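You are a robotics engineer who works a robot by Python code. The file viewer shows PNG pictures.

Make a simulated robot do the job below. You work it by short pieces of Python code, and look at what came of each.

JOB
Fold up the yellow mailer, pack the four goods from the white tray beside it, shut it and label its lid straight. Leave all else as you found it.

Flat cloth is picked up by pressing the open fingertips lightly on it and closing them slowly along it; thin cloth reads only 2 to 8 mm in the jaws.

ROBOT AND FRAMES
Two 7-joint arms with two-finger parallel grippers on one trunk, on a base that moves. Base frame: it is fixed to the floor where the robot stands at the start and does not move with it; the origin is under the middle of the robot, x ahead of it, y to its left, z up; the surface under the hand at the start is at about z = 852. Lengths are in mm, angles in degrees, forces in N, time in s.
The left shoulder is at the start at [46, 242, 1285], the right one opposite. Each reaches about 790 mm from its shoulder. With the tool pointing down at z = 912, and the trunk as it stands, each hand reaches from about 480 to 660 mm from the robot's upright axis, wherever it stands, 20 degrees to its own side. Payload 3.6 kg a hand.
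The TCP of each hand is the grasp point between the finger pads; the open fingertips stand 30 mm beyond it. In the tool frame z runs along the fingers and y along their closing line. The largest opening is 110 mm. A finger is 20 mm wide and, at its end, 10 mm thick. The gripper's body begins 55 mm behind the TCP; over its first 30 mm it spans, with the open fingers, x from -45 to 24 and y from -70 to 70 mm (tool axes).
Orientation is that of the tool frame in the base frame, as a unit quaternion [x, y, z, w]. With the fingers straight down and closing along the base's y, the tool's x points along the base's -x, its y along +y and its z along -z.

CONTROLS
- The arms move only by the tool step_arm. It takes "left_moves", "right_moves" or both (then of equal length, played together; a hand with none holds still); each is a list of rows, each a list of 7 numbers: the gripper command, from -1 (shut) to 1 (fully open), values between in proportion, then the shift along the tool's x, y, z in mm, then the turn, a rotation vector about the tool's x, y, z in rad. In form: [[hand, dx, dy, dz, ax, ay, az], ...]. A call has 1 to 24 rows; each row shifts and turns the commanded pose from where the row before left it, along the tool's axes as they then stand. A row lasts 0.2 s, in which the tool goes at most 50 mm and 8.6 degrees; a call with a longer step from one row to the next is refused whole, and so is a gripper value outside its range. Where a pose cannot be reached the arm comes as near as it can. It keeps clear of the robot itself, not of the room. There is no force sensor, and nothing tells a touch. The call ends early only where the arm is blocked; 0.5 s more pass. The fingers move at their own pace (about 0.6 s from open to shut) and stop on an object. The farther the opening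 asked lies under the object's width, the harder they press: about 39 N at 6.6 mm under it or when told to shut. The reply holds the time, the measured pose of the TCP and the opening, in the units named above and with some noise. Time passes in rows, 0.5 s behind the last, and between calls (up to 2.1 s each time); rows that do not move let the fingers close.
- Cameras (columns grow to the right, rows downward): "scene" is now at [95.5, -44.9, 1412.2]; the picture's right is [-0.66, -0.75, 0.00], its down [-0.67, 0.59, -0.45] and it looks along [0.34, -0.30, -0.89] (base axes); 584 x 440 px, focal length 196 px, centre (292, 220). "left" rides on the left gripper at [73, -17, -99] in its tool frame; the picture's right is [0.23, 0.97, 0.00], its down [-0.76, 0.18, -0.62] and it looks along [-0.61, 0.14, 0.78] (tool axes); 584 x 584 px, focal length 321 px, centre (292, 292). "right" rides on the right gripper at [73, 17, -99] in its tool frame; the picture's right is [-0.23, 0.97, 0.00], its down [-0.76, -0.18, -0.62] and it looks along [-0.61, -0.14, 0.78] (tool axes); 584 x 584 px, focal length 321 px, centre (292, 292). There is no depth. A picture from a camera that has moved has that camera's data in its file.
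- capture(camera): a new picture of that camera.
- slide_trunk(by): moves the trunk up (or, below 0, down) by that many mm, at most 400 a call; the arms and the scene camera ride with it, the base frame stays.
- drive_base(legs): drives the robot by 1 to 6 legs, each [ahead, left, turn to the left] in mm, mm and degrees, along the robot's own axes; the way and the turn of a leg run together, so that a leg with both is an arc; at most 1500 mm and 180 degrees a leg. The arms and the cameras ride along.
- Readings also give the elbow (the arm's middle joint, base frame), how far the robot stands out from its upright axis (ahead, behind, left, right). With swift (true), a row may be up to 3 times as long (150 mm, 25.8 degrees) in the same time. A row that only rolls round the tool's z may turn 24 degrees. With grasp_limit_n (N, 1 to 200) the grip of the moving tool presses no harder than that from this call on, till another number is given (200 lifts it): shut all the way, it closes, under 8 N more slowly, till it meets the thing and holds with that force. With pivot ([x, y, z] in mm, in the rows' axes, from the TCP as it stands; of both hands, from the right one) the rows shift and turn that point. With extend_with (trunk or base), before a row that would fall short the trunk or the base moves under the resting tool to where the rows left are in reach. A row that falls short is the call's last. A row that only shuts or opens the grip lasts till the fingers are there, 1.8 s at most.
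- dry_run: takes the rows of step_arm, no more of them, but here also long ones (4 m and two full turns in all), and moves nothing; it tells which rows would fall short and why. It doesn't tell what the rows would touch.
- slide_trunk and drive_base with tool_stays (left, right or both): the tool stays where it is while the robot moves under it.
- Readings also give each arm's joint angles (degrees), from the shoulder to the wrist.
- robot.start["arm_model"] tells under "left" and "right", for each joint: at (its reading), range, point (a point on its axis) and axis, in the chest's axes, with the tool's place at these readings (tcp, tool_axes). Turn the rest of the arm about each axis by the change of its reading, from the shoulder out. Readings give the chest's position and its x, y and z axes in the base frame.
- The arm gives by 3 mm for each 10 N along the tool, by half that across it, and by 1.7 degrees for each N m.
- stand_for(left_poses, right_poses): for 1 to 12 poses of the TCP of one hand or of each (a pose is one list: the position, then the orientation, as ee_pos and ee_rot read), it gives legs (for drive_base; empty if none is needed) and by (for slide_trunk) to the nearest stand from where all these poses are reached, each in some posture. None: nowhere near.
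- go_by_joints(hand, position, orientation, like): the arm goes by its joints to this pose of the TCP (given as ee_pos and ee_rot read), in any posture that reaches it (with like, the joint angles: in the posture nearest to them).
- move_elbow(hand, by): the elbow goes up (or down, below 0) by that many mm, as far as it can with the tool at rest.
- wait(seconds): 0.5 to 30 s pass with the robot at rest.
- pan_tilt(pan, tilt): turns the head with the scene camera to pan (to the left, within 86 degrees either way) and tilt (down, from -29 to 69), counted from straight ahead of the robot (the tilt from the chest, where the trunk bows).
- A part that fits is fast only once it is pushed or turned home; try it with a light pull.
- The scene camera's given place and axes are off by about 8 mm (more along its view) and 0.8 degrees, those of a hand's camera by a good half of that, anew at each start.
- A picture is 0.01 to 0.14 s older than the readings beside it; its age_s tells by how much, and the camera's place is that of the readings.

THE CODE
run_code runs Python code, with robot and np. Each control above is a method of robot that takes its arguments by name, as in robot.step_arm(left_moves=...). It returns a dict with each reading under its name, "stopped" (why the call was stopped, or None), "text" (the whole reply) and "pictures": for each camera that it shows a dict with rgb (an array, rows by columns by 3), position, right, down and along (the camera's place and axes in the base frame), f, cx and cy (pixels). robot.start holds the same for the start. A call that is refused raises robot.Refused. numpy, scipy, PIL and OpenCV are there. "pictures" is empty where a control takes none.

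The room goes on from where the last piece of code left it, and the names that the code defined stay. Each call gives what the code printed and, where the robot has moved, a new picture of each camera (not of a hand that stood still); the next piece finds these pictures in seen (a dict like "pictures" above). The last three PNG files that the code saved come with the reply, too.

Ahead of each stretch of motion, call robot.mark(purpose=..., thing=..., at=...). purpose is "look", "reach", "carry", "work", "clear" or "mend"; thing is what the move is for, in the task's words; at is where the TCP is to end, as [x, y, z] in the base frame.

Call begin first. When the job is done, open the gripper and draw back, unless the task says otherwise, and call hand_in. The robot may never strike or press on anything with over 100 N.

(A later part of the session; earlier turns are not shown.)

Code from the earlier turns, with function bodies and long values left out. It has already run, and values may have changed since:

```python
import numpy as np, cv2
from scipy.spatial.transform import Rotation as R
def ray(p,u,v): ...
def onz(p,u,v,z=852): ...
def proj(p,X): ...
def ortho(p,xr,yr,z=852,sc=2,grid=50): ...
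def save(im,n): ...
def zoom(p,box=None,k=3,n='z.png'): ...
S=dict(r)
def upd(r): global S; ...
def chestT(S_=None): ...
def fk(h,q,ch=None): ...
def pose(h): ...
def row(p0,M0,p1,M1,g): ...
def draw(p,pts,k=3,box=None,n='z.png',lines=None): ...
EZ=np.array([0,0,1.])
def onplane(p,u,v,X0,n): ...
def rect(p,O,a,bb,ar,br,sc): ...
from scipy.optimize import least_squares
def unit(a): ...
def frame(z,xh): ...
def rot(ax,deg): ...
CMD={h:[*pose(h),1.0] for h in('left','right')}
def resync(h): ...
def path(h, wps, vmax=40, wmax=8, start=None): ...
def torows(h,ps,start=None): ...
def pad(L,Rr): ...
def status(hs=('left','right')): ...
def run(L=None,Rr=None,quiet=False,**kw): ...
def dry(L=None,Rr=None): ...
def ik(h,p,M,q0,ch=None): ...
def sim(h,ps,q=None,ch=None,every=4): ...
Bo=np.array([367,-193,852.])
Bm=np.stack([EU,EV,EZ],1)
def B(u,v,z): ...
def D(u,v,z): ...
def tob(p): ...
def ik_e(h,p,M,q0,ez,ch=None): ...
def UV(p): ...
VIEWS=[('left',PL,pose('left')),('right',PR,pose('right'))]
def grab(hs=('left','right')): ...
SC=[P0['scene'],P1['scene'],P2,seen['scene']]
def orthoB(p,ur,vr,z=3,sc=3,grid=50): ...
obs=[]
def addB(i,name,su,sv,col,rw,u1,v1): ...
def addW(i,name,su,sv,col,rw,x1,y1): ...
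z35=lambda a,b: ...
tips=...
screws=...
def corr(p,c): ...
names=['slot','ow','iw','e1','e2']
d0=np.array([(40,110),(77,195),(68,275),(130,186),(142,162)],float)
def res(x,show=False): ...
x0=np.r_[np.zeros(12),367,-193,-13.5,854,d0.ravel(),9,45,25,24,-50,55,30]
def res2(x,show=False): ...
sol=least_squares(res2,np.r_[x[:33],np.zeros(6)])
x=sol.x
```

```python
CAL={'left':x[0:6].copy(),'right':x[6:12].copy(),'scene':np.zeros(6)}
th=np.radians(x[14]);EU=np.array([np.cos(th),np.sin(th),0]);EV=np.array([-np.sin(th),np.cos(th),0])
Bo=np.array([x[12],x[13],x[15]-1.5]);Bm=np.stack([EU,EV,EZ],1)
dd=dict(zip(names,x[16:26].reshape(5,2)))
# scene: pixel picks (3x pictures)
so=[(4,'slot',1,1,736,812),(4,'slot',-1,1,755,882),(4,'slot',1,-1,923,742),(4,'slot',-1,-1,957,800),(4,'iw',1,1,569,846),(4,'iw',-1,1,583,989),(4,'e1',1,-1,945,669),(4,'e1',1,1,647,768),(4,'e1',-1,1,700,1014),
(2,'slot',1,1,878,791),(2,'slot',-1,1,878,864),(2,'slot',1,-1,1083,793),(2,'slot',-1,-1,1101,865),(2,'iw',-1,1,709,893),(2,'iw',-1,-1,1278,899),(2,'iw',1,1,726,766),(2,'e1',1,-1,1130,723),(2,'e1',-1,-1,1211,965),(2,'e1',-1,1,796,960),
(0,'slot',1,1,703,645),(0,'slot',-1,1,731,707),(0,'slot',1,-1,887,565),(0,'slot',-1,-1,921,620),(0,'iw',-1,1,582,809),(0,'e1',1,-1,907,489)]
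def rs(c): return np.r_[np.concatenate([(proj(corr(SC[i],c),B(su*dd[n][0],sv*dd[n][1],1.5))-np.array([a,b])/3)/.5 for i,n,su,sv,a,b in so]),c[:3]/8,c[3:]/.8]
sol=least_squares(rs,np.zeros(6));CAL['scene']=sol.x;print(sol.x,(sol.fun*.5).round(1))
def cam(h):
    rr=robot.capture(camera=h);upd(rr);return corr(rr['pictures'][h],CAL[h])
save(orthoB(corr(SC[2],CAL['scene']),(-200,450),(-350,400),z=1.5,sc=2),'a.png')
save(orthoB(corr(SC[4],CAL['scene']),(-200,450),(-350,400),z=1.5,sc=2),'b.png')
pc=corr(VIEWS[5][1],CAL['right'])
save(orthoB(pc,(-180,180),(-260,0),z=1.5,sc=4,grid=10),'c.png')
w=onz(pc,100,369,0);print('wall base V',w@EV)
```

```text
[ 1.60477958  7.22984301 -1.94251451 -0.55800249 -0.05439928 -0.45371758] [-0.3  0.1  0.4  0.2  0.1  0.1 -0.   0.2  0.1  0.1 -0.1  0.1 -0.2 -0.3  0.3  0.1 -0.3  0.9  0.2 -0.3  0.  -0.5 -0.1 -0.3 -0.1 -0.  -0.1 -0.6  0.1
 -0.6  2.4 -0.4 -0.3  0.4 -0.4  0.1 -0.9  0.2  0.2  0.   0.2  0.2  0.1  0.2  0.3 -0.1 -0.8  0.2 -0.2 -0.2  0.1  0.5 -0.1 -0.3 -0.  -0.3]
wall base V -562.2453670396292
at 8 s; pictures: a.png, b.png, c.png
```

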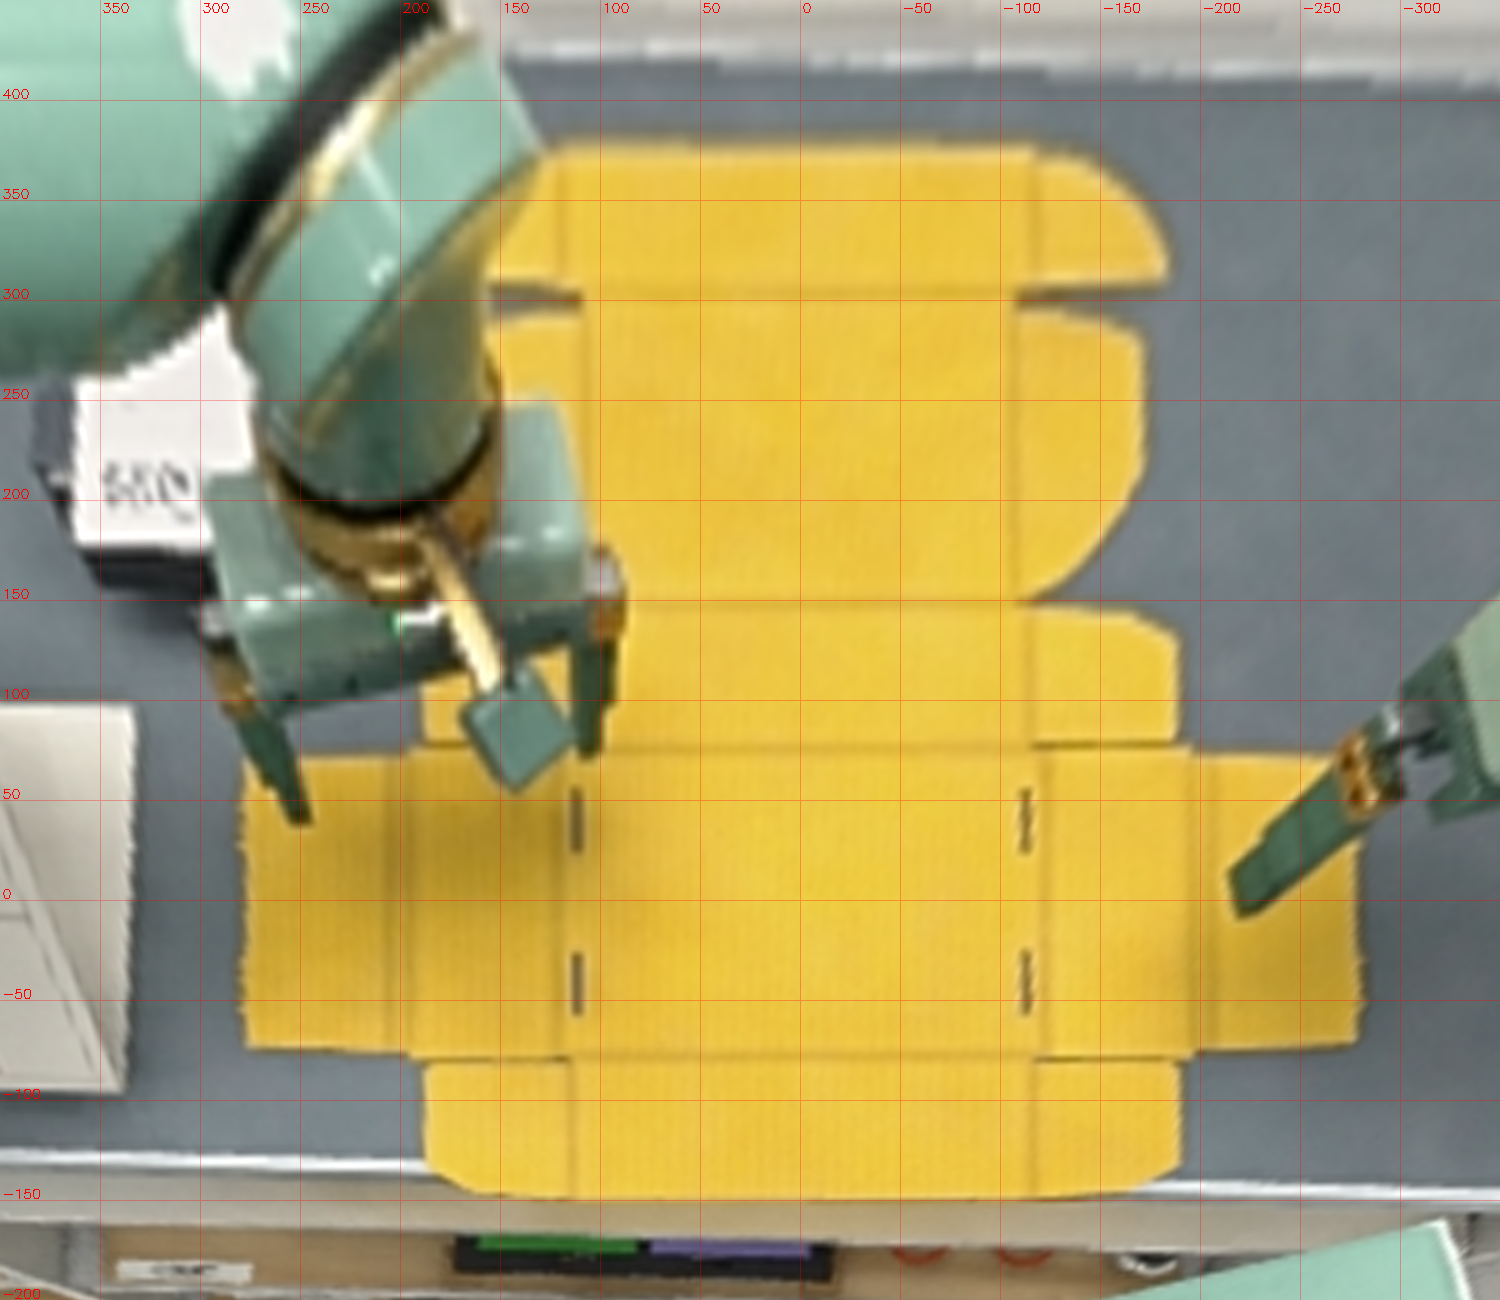

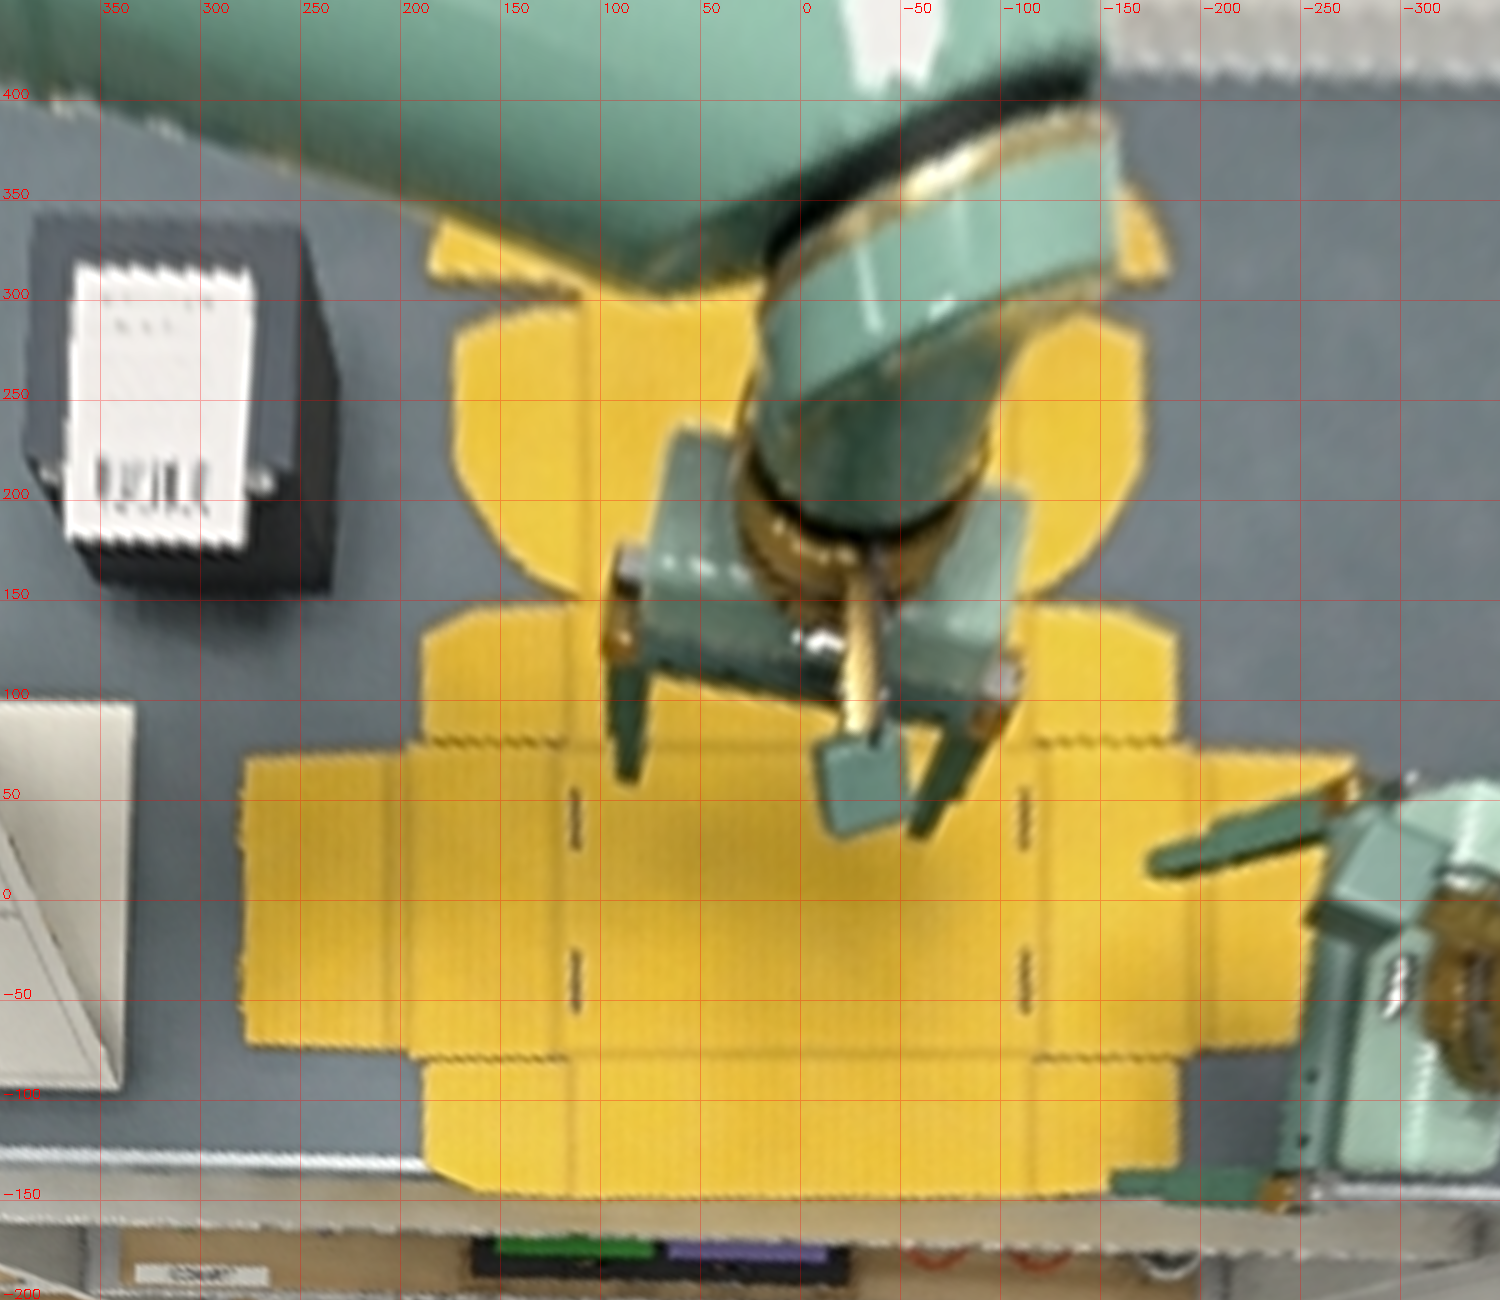

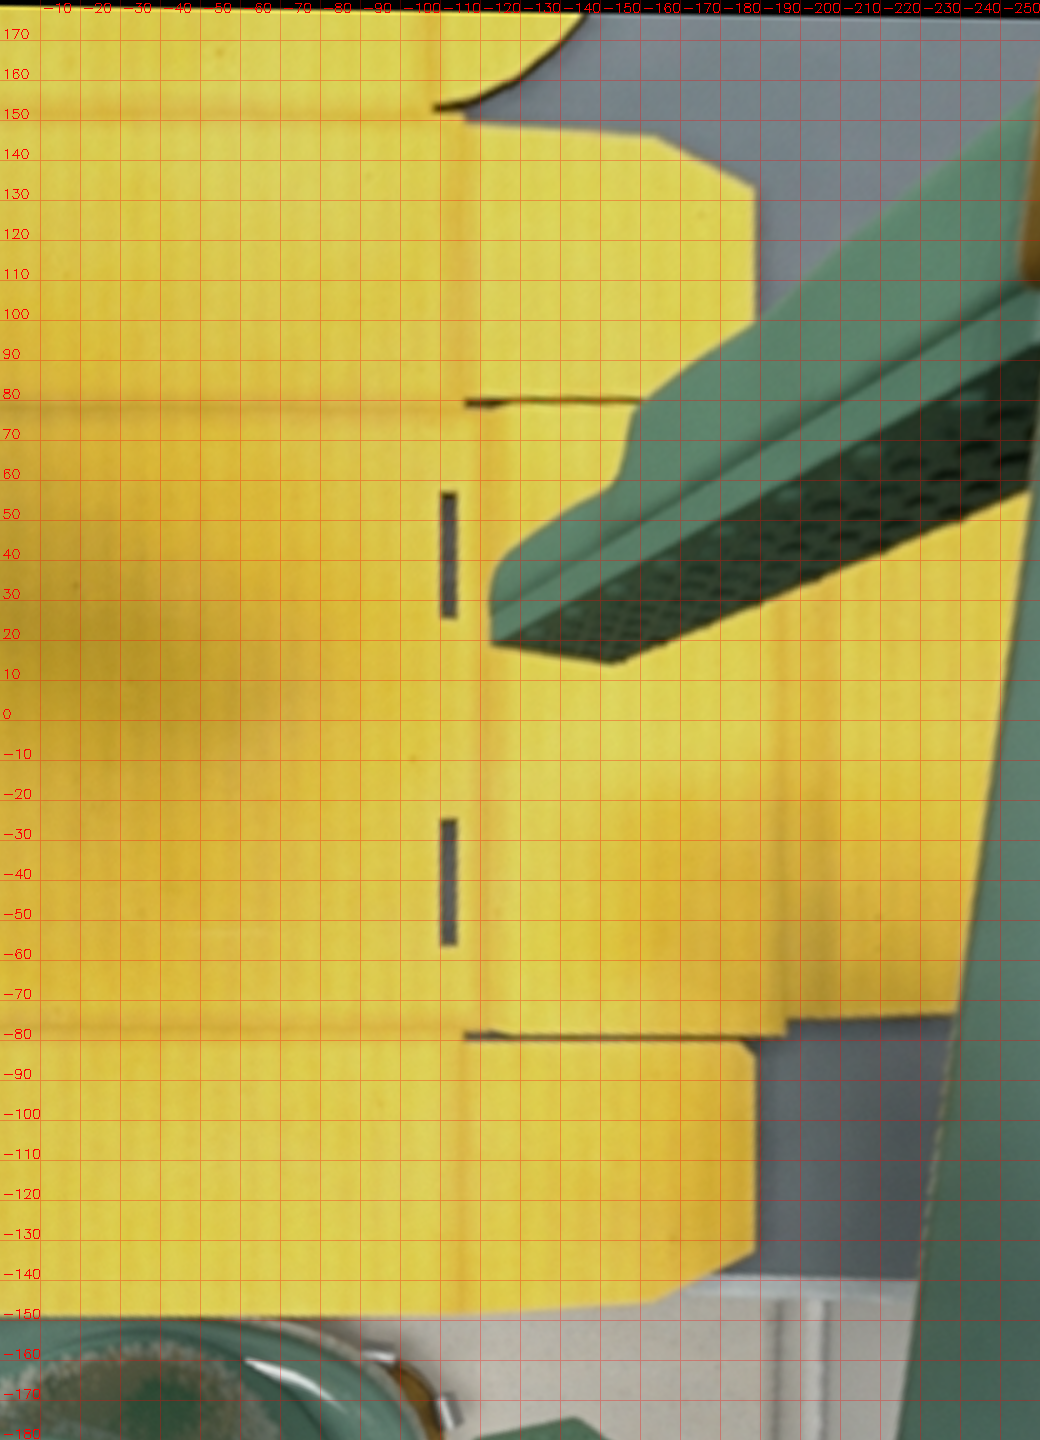

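```python
p3=corr(VIEWS[3][1],CAL['right']);p5=corr(VIEWS[5][1],CAL['right']);p4=corr(SC[4],CAL['scene'])
zoom(p3,(0,320,100,400),10,'a.png');zoom(p5,(0,320,260,430),6,'b.png');zoom(p4,(330,220,470,380),8,'c.png')
print(tob(p3['position']),tob(p5['position']),tob(p4['position']),Bo@EU,Bo@EV)
```

```text
[-50.65436164  24.65068769 251.96649977] [-124.69645916 -110.0843119   251.17580692] [-287.25908236   93.79796474  580.7664182 ] 402.9440096456107 -106.49090076323287
at 8 s; pictures: a.png, b.png, c.png
```

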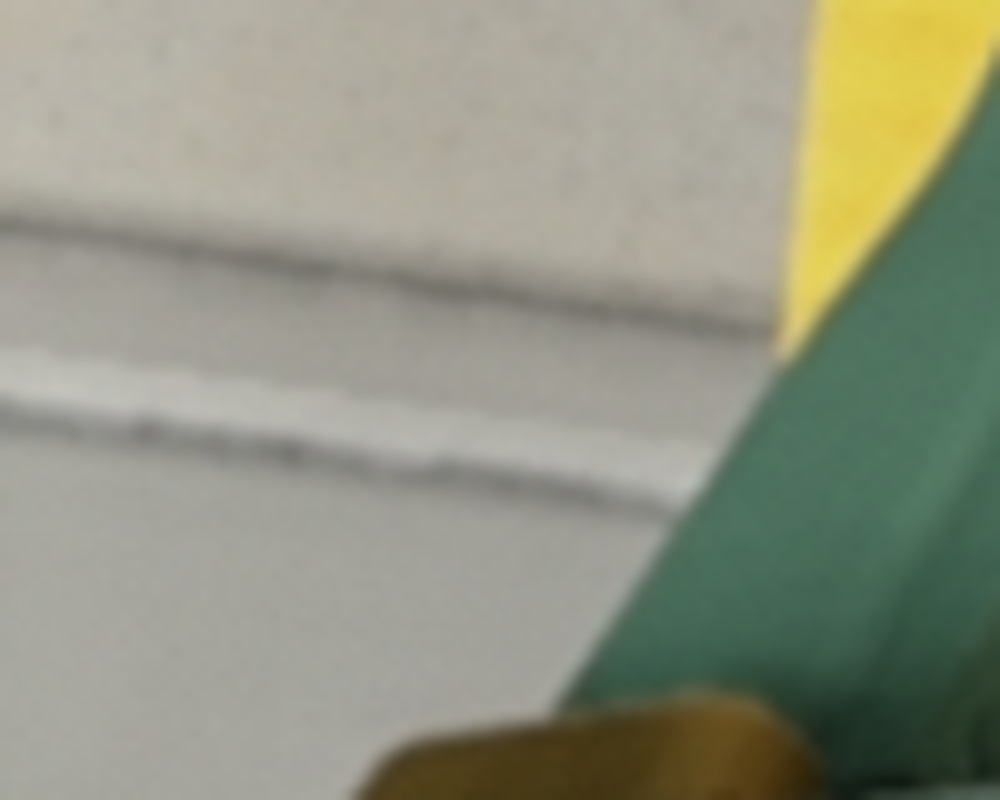

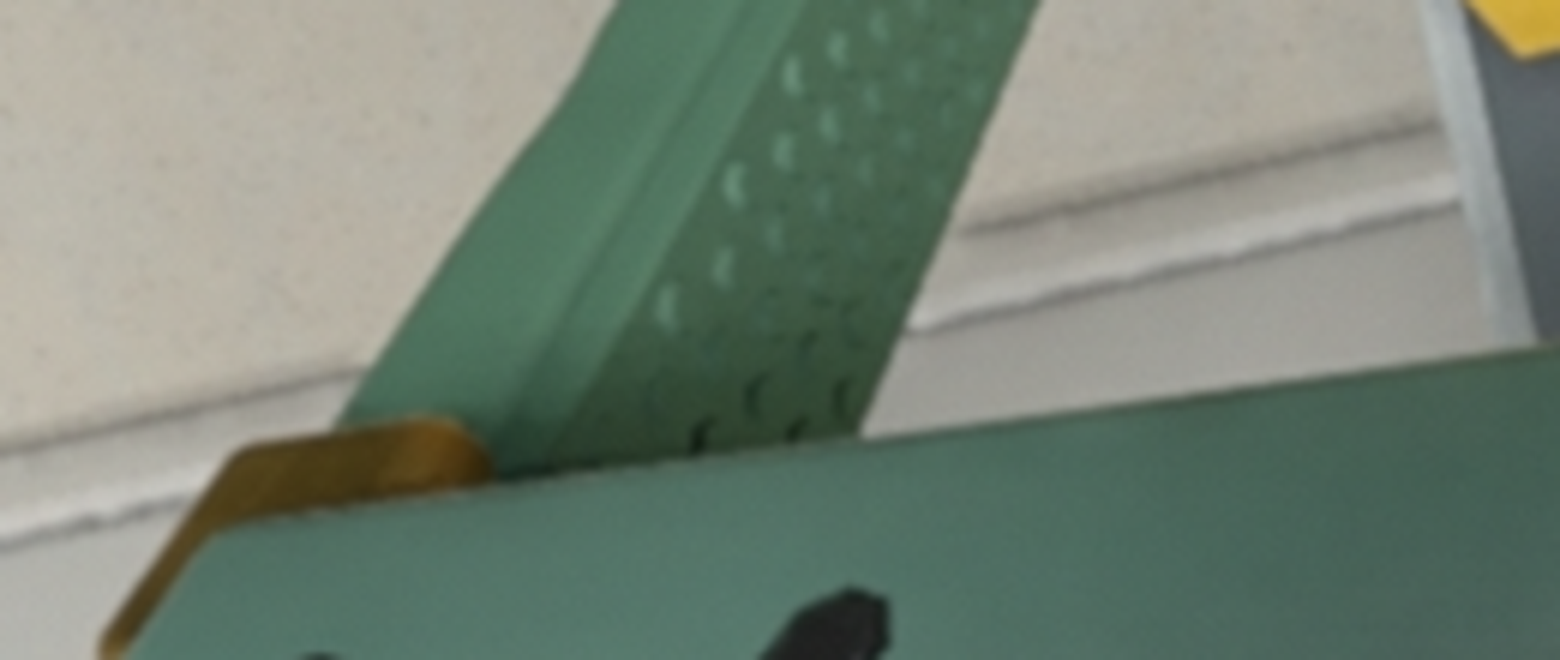

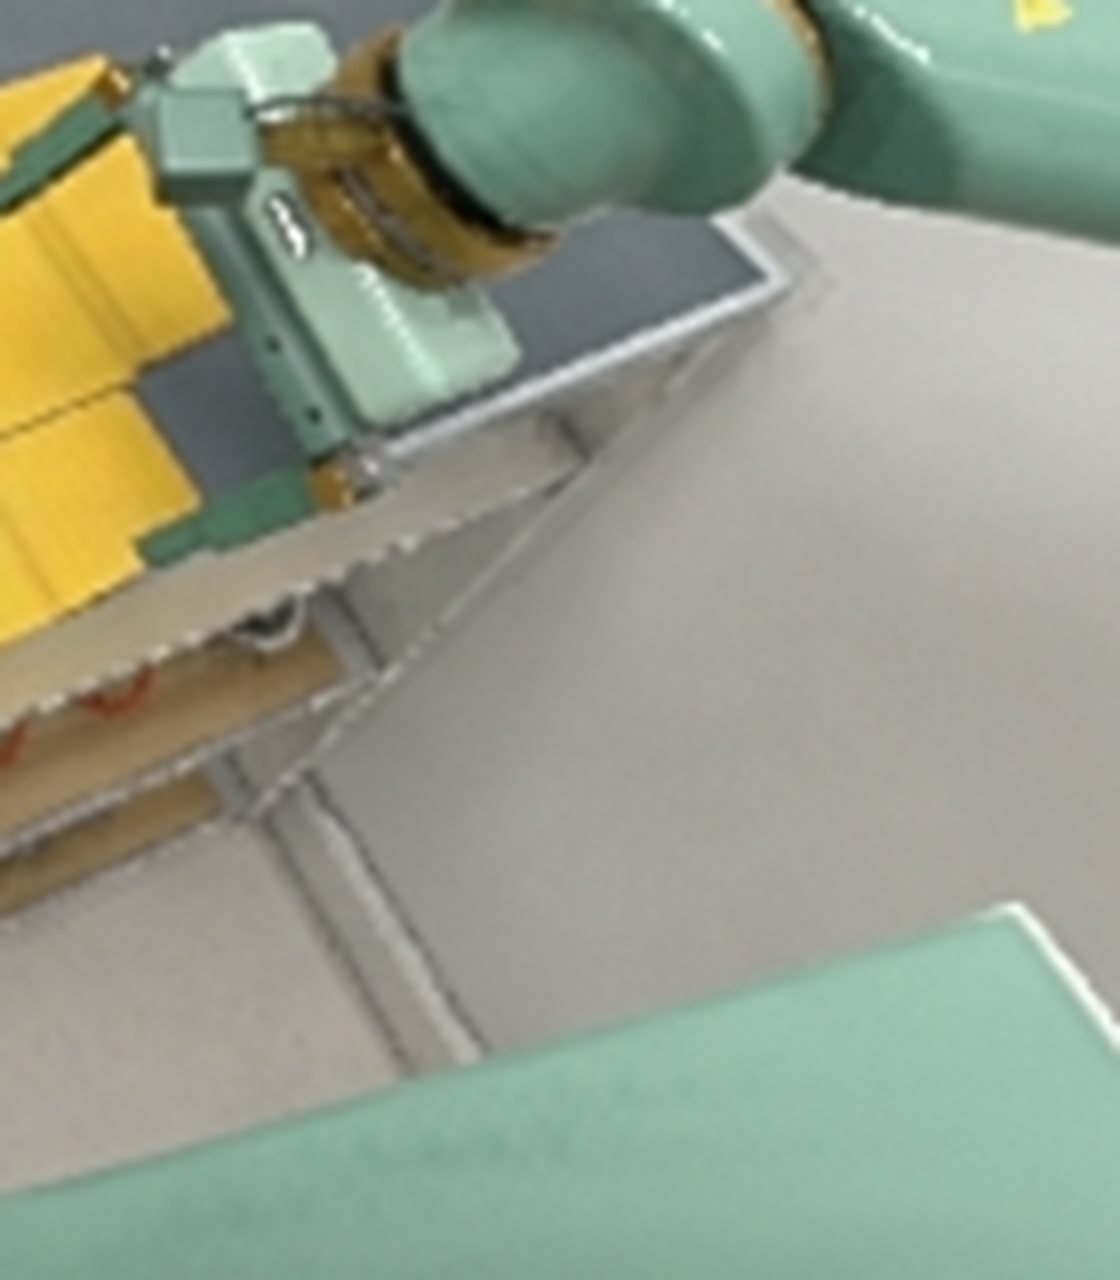

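```python
for nm,p,pts,z in[('floor3',p3,[(0,320+21.8),(77,320+33)],0),('floor5',p5,[(0,320+455/6),(1440/6,320+124/6)],0),('floor4',p4,[(330+265/8,220+825/8),(330+408/8,220+1072/8)],0)]:
    print(nm,[UV(onz(p,a,b,z)) for a,b in pts])
for z in(60,80,100):
  for nm,p,pts in[('top3',p3,[(0,320+41),(67,320+51)]),('top5',p5,[(0,320+546/6),(1460/6,320+202/6)]),('top4',p4,[(330+305/8,220+775/8),(330+487/8,220+1052/8)])]:
    print(z,nm,[UV(onz(p,a,b,z)) for a,b in pts])
print('table corner',UV(onz(p4,330+788/8,220+280/8,847)))
print(UV(np.array(S['right_elbow'])))
```

```text
floor3 [array([-321., -576.,    0.]), array([ -98., -583.,    0.])]
floor5 [array([-599., -566.,    0.]), array([ 188., -589.,    0.])]
floor4 [array([ 244., -591.,    0.]), array([  61., -585.,    0.])]
60 top3 [array([-281., -610.,   60.]), array([ -97., -619.,   60.])]
60 top5 [array([-569., -595.,   60.]), array([ 193., -616.,   60.])]
60 top4 [array([ 256., -620.,   60.]), array([  50., -622.,   60.])]
80 top3 [array([-269., -600.,   80.]), array([ -88., -608.,   80.])]
80 top5 [array([-553., -587.,   80.]), array([ 195., -609.,   80.])]
80 top4 [array([ 254., -611.,   80.]), array([  51., -614.,   80.])]
100 top3 [array([-257., -590.,  100.]), array([ -79., -598.,  100.])]
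100 top5 [array([-536., -580.,  100.]), array([ 196., -601.,  100.])]
100 top4 [array([ 252., -602.,  100.]), array([  52., -605.,  100.])]
table corner [ 253. -586.  847.]
[  30. -511. 1182.]
at 8 s; pictures: none, as the robot has not moved
```

```python
TZ=31.6;TW=9.3
MRv=frame(-EZ,EV);MLv=frame(-EZ,-EV)
MRA=rot(EV,-15)@rot(EU,25)@MRv
MLA=rot(EU,-30)@MLv
def at(X,M,tp): return np.array(X)-M@np.array(tp,float)
def gw(w): return w/55-1
hold=lambda u,v,z,M=MLA: at(B(u,v,z),M,(-TW,0,TZ))
L=path('left',[(hold(25,50,45),MLA,gw(60)),(hold(25,45,5),MLA,gw(60),2)])
pad0=(0,-55,TZ-8)
Rr=path('right',[(at(B(-162,-55,35),MRA,pad0),MRA,1,len(L)-2),(at(B(-156,-50,1),MRA,pad0),MRA,1,2)])
sim('left',L);sim('right',Rr)
if dry(L,Rr):
    robot.mark(purpose='reach',thing='yellow mailer, base and front wall',at=list(Rr[-1][0]))
    run(L,Rr)
```

```text
left 3 [  81.   12.  -97.   89. -122.   87. -100.] e 0.0 elbow [ 394.  237. 1209.] wrist [ 425.  -46. 1155.]
left 7 [  72.   19.  -89.   91. -125.   81.  -75.] e 0.0 elbow [ 381.  275. 1168.] wrist [ 438.   -6. 1130.]
left 11 [  62.   24.  -81.   95. -131.   74.  -48.] e 0.0 elbow [ 358.  309. 1128.] wrist [ 435.   31. 1103.]
left 15 [  53.   24.  -77.   90. -137.   66.  -36.] e 0.0 elbow [ 332.  311. 1092.] wrist [ 428.   41. 1049.]
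right 3 [  35.   65.  -58.  131. -134.   69.  -65.] e 0.1 elbow [  37. -503. 1162.] wrist [ 245. -304. 1130.]
right 7 [  34.   61.  -60.  130. -140.   69.  -62.] e 0.1 elbow [  47. -492. 1142.] wrist [ 245. -283. 1111.]
right 11 [  33.   57.  -62.  128. -145.   70.  -60.] e 0.1 elbow [  55. -479. 1122.] wrist [ 244. -262. 1093.]
right 15 [  30.   51.  -65.  121. -149.   66.  -61.] e 0.0 elbow [  60. -460. 1096.] wrist [ 250. -247. 1050.]
dry 16 every row is in reach
EXTRA {"left joints allow a turn about the tool's z of": [170.0, -230.0], "right joints allow a turn about the tool's z of": [260.0, -180.0]}
left tcp(uvz) [25.8 53.8 40.2] err [0.8 1.  3.1] ang 0.1 w 60.1 elbow UVz [ 336.  311. 1094.] q [53.3, 23.6, -77.6, 90.7, -136.4, 65.8, -35.5]
right tcp(uvz) [-108.5  -59.3   34.7] err [-0.1  0.7 -1.2] ang 0.2 w 109.7 elbow UVz [  64. -462. 1096.] q [30.0, 51.6, -64.9, 122.0, -149.0, 66.0, -60.3]
at 12 s; pictures: scene, right, left
```

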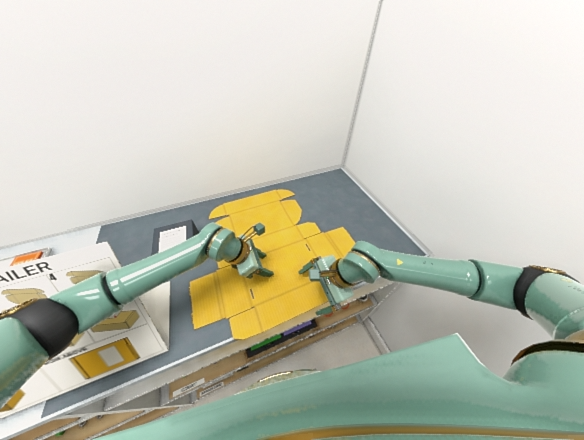

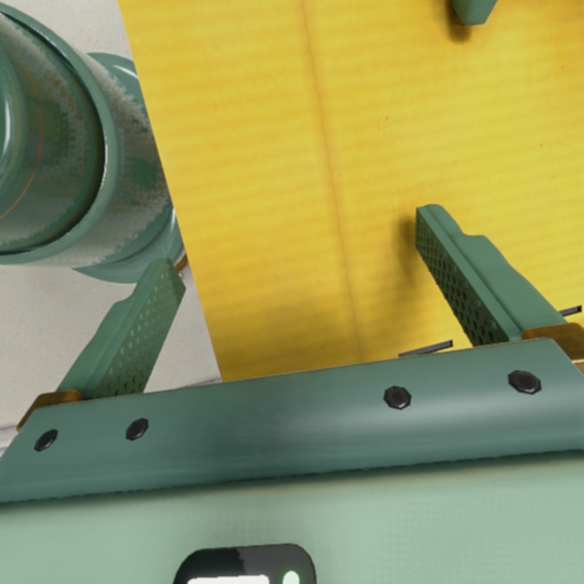

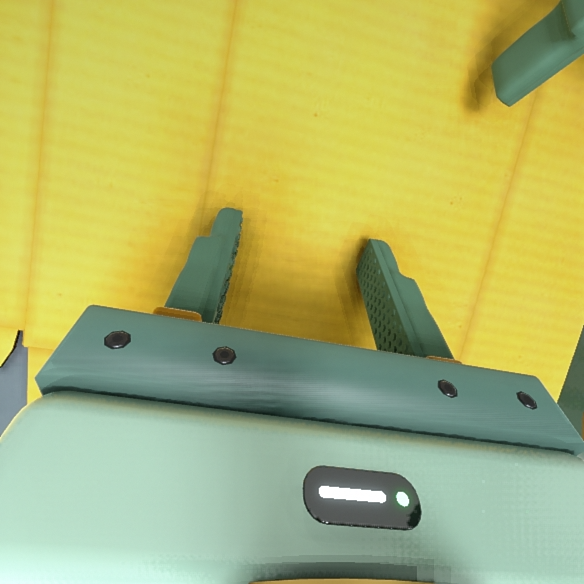

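```python
cl=cam('left');cr=cam('right');cs=cam('scene');status()
print(S['chest position'])
def fingers(h,w=None):
    p,M=pose(h);w=(S[h+'_grip_width'] if w is None else w)/2
    return [[p+M@np.array([a*TW,s*w,z]) for a,z in((1,0),(1,TZ),(-1,TZ),(-1,0))] for s in(-1,1)]
def flat():
    return [[B(-149.3,-116,1.5),B(-149.3,116,1.5)],[B(-77,-116,1.5),B(-77,116,1.5)],[B(77,-116,1.5),B(77,116,1.5)],[B(151,-116,1.5),B(151,116,1.5)]]+[[B(su*25,sv*112.2,1.5),B(su*56.5,sv*112.2,1.5)] for su in(-1,1) for sv in(-1,1)]
draw(cr,[],k=2.5,box=(0,0,584,420),n='a.png',lines=fingers('left')+fingers('right')+flat())
draw(cl,[],k=2.5,box=(0,0,584,420),n='b.png',lines=fingers('left')+fingers('right')+flat())
zoom(cs,(0,200,260,440),6,'c.png')
```

```text
left tcp(uvz) [25.8 53.8 40.2] err [0.8 1.  3.1] ang 0.1 w 60.1 elbow UVz [ 336.  311. 1094.] q [53.3, 23.6, -77.6, 90.7, -136.4, 65.8, -35.5]
right tcp(uvz) [-108.5  -59.3   34.7] err [-0.1  0.7 -1.2] ang 0.2 w 109.7 elbow UVz [  64. -462. 1096.] q [30.0, 51.6, -64.9, 122.0, -149.0, 66.0, -60.3]
[30.9, 17.8, 1284.7]
at 12 s; pictures: a.png, b.png, c.png
```

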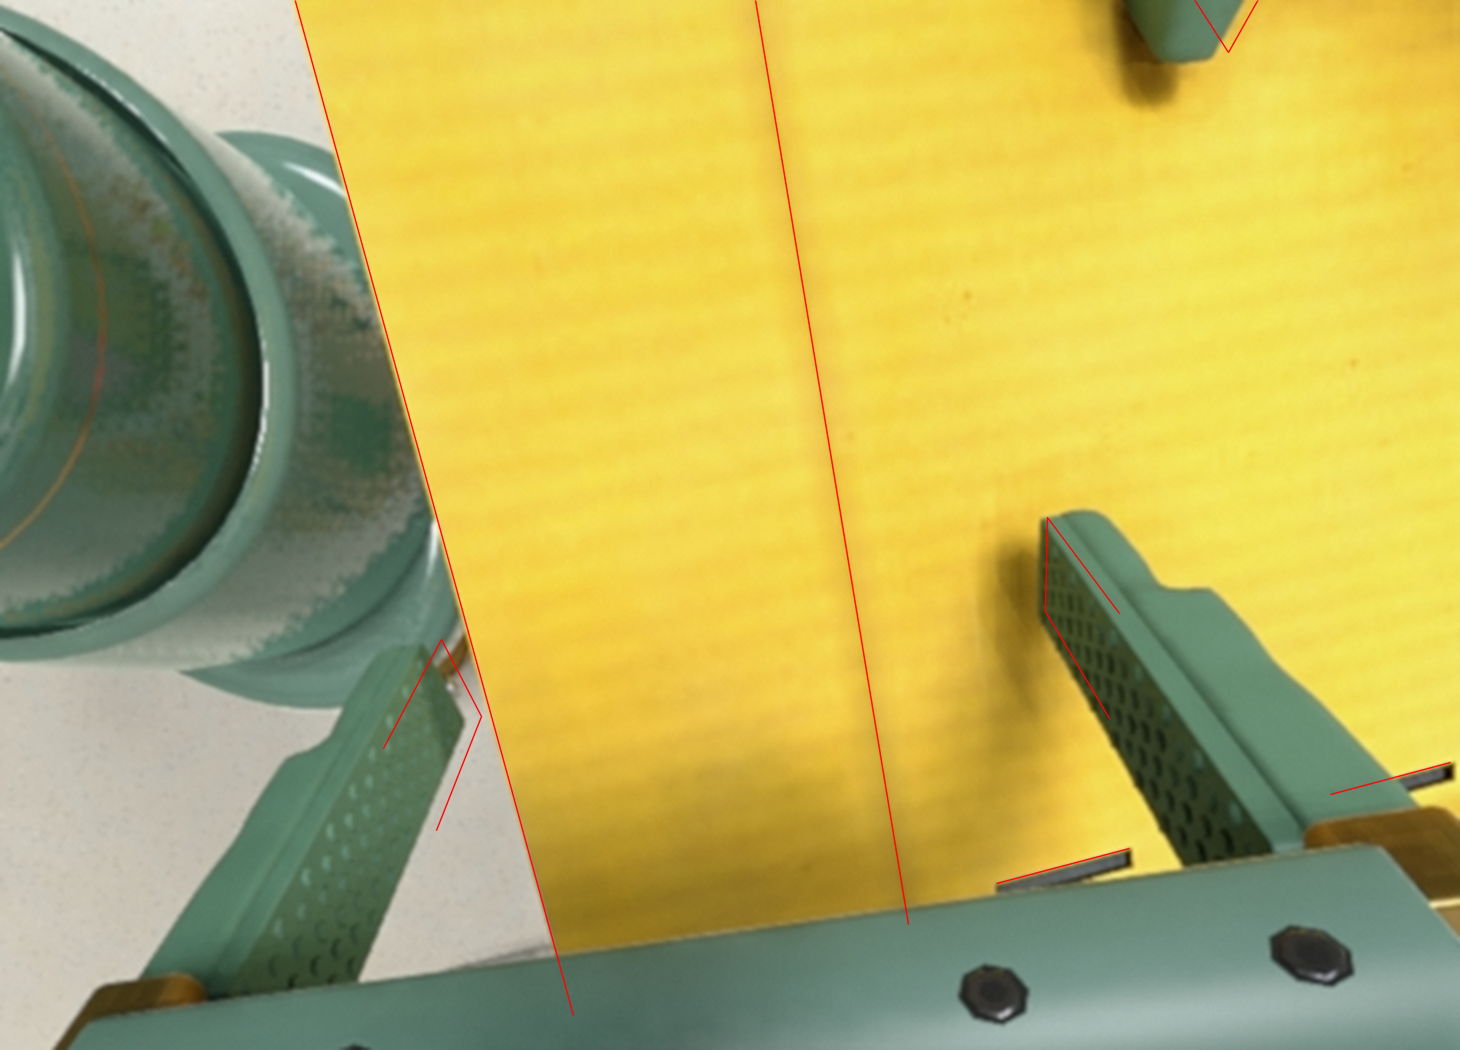

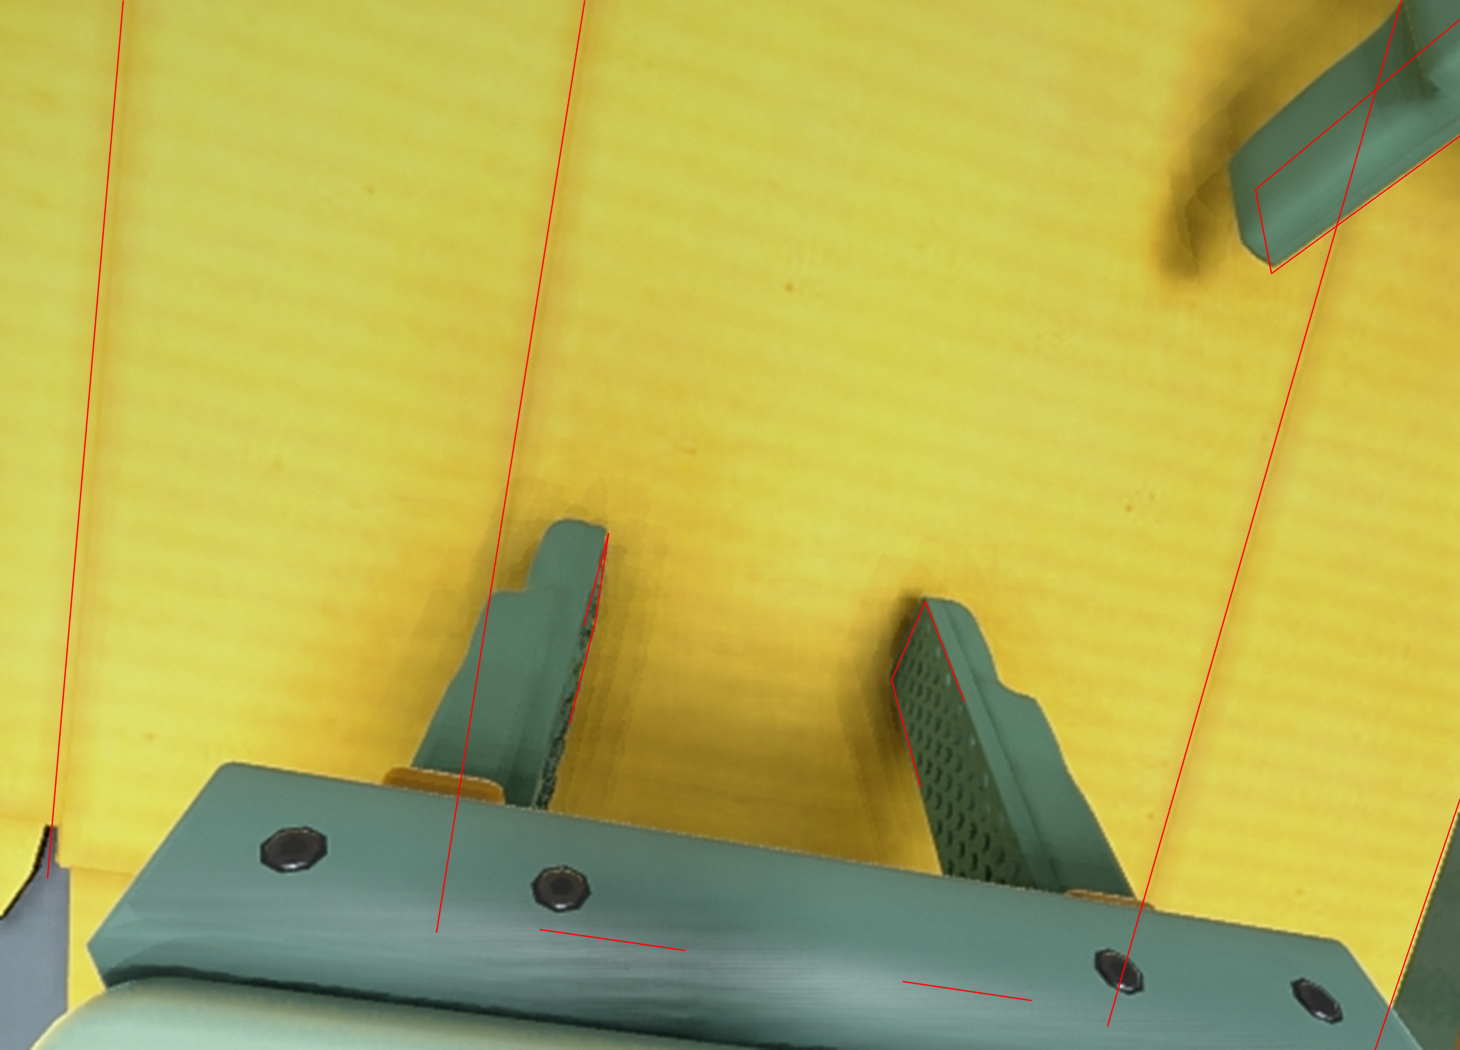

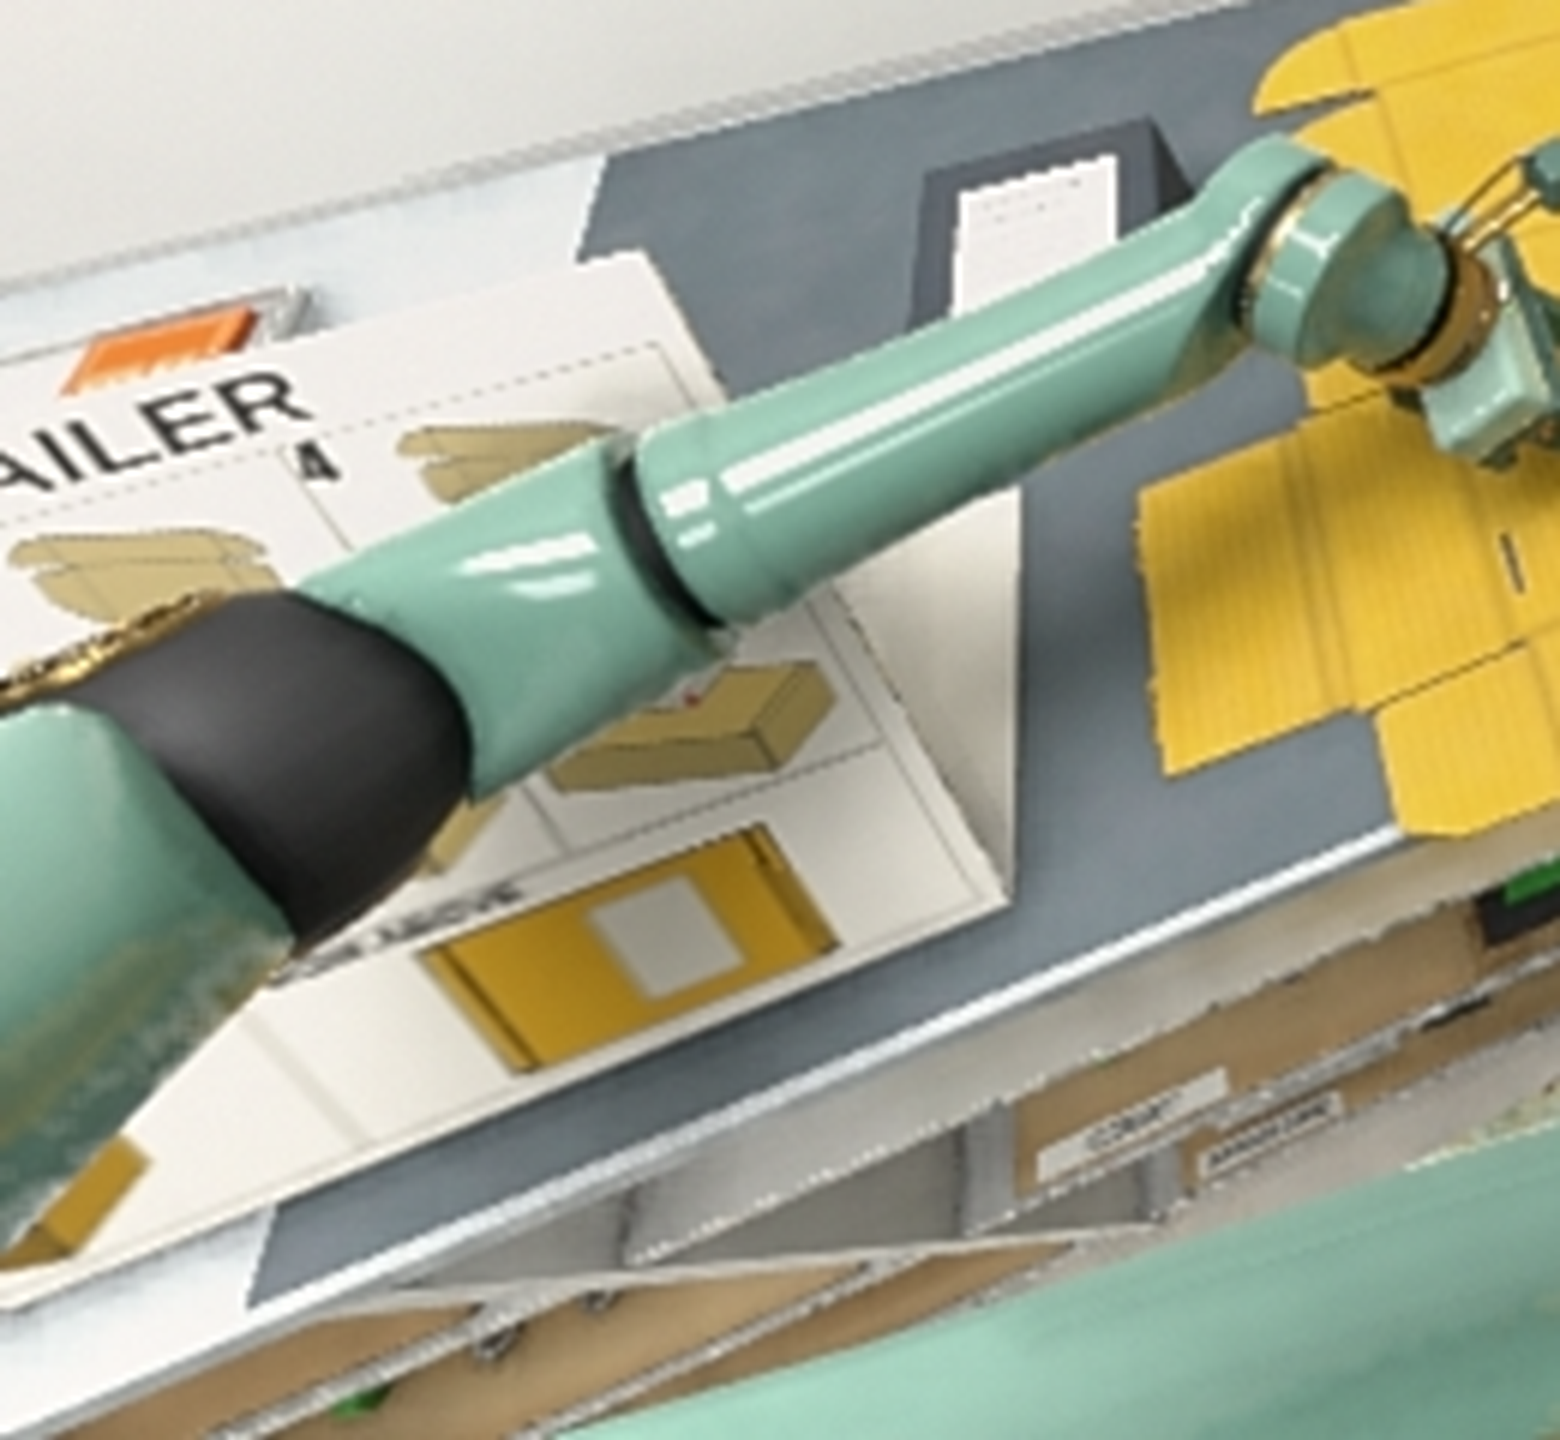

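```python
g=grab()
def camA(p):
    A=np.stack([p['right'],p['down'],p['along']],1);U_,_,Vt=np.linalg.svd(A);return U_@Vt
ms=[];As=[]
for i,(h,p,(pp,M)) in enumerate(VIEWS):
    m=M.T@(p['position']-pp);A=M.T@camA(p);print(h,m.round(2),A[:,2].round(4),A[:,0].round(4))
    if h=='left': m=m*[1,-1,1];A=np.diag([1,-1,1])@A@np.diag([-1,1,1])
    ms.append(m);As.append(A)
m=np.mean(ms,0);A=R.from_matrix(np.array(As)).mean().as_matrix();print(m,np.std(ms,0),A)
MOUNT={'right':(m,A),'left':(m*[1,-1,1],np.diag([1,-1,1])@A@np.diag([-1,1,1]))}
def toolc(h,p):
    m,A=MOUNT[h];M=camA(p)@A.T;return p['position']-M@m,M
for h,i0,i1 in(('left',4,6),('right',5,7)):
    p0,M0=toolc(h,VIEWS[i0][1]);p1,M1=toolc(h,VIEWS[i1][1]);r0,Q0=VIEWS[i0][2]
    pred=p0+M0@Q0.T@(CMD[h][0]-r0);Mp=M0@Q0.T@CMD[h][1]
    print(h,'cam-derived',tob(p1).round(1),'pred',tob(pred).round(1),'read',tob(VIEWS[i1][2][0]).round(1),'cmd',tob(CMD[h][0]).round(1),np.degrees(R.from_matrix(M1@Mp.T).as_rotvec()).round(2),'fk',tob(fk(h,S[h+'_joint angles'])[0]).round(1))
```

```text
left [ 73.43 -17.35 -99.4 ] [-0.6077  0.1386  0.782 ] [0.2237 0.9747 0.0011]
right [ 72.74  18.35 -98.31] [-0.6052 -0.1425  0.7832] [-0.2258  0.9742  0.0028]
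left [ 71.74 -17.66 -99.2 ] [-0.6063  0.1403  0.7828] [0.2259 0.9742 0.0004]
right [ 74.    17.35 -99.71] [-0.6073 -0.142   0.7817] [-0.2263  0.9741  0.0011]
left [ 73.91 -16.18 -98.7 ] [-0.6068  0.1434  0.7818] [ 0.228   0.9737 -0.0017]
right [ 73.42  18.08 -98.09] [-0.6051 -0.141   0.7836] [-0.2268  0.9739  0.0001]
left [ 72.96 -17.84 -97.25] [-0.6062  0.1421  0.7825] [ 0.2278  0.9737 -0.0003]
right [  73.95   15.75 -100.69] [-0.6082 -0.1381  0.7817] [-0.2238  0.9746 -0.0019]
[ 73.27014365  17.32054919 -98.91902885] [0.72401616 0.85065124 0.99939995] [[-0.22600231 -0.76221414 -0.60659094]
 [ 0.97412671 -0.17663384 -0.14098806]
 [ 0.0003186  -0.62276006  0.78241281]]
left cam-derived [26.2 53.1 38.6] pred [24.7 54.5 36.9] read [25.8 53.8 40.2] cmd [25.  52.7 37. ] [-0.02  0.07  0.05] fk [25.4 53.3 39.2]
right cam-derived [-110.2  -59.7   36.2] pred [-107.4  -59.1   35.5] read [-108.5  -59.3   34.7] cmd [-108.4  -60.    35.9] [-0.08 -0.06  0.13] fk [-110.7  -58.4   35.6]
at 12 s; pictures: none, as the robot has not moved
```

```python
VIEWS=[(h,p,toolc(h,p)) for h,p,_ in VIEWS]
sol=least_squares(res2,x);x=sol.x;print(x.round(2),sol.cost)
CAL['left']=x[0:6].copy();CAL['right']=x[6:12].copy()
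RAW={}
def cam(h):
    rr=robot.capture(camera=h);upd(rr);RAW[h]=rr['pictures'][h];return corr(RAW[h],CAL[h])
def tool(h):
    cam(h);return toolc(h,RAW[h])
def fingers(h,w=None):
    p,M=tool(h);w=(S[h+'_grip_width'] if w is None else w)/2
    return [[p+M@np.array([a*TW,s*w,z]) for a,z in((1,0),(1,TZ),(-1,TZ),(-1,0))] for s in(-1,1)]
def status(hs=('left','right')):
    for h in hs:
        p,M=tool(h);e=np.array(S[h+'_elbow'])
        print(h,'tcp',tob(p).round(1),'err',(Bm.T@(p-CMD[h][0])).round(1),'rd',(Bm.T@(pose(h)[0]-CMD[h][0])).round(1),'ang',np.degrees(R.from_matrix(M@CMD[h][1].T).magnitude()).round(1),'w',S[h+'_grip_width'],'elb',UV(e),'q',np.round(S[h+'_joint angles']).astype(int))
```

```text
[  -4.95    0.76   -5.     -0.23   -0.01   -0.03    0.5    -4.32    4.04    0.     -0.08   -0.34  368.24 -195.38  -13.1   849.68   40.61  111.98
   78.08  195.84   70.87  276.37  131.69  187.83  144.51  162.92    9.28   44.84   24.62   22.86  -61.24   54.91   31.3    -0.02   -1.4    -0.13
   -2.01    0.9    -0.1 ] 23.96979531392498
at 12 s; pictures: none, as the robot has not moved
```

```python
Bo=np.array([x[12],x[13],x[15]-1.5]);TZ=31.3
robot.mark(purpose='work',thing='yellow mailer, front wall',at=list(B(-80,-50,90)))
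def fw(t,d=1.5):
    s=8+min(t,75)/75*7
    if t<=75: return at(B(-76.8-(72.3-d)*np.cos(np.radians(t)),-50,0.8+(72.3-d)*np.sin(np.radians(t))),MRA,(0,-55,TZ-s))
    return at(B(-76.8-53*np.cos(np.radians(t)),-52,0.8+53*np.sin(np.radians(t))),MRA,(-TW,-55,TZ))
L=path('left',[(hold(25,45,-4.5),MLA,None,2)])
Rr=path('right',[(at(B(-152,-50,0),MRA,(0,-55,TZ-8)),MRA,1,3)]+[(fw(t),MRA,1) for t in(0,4,10,18,27,36,45)])
run(L,Rr)
```

```text
EXTRA {"left joints allow a turn about the tool's z of": [170.0, -230.0], "right joints allow a turn about the tool's z of": [260.0, -180.0]}
left tcp [25.3 54.5 37.7] err [ 0.3  1.9 10.4] rd [ 1.7 -0.2 11.7] ang 0.5 w 60.1 elb [ 331.  311. 1091.] q [  53   24  -77   90 -136   65  -36]
right tcp [-83.  -56.9  82.5] err [-4.7  1.1  0.6] rd [-4.7  2.7  1.3] ang 1.0 w 109.7 elb [  88. -461. 1112.] q [  38   50  -64  123 -144   75  -62]
at 15 s; pictures: scene, right
```

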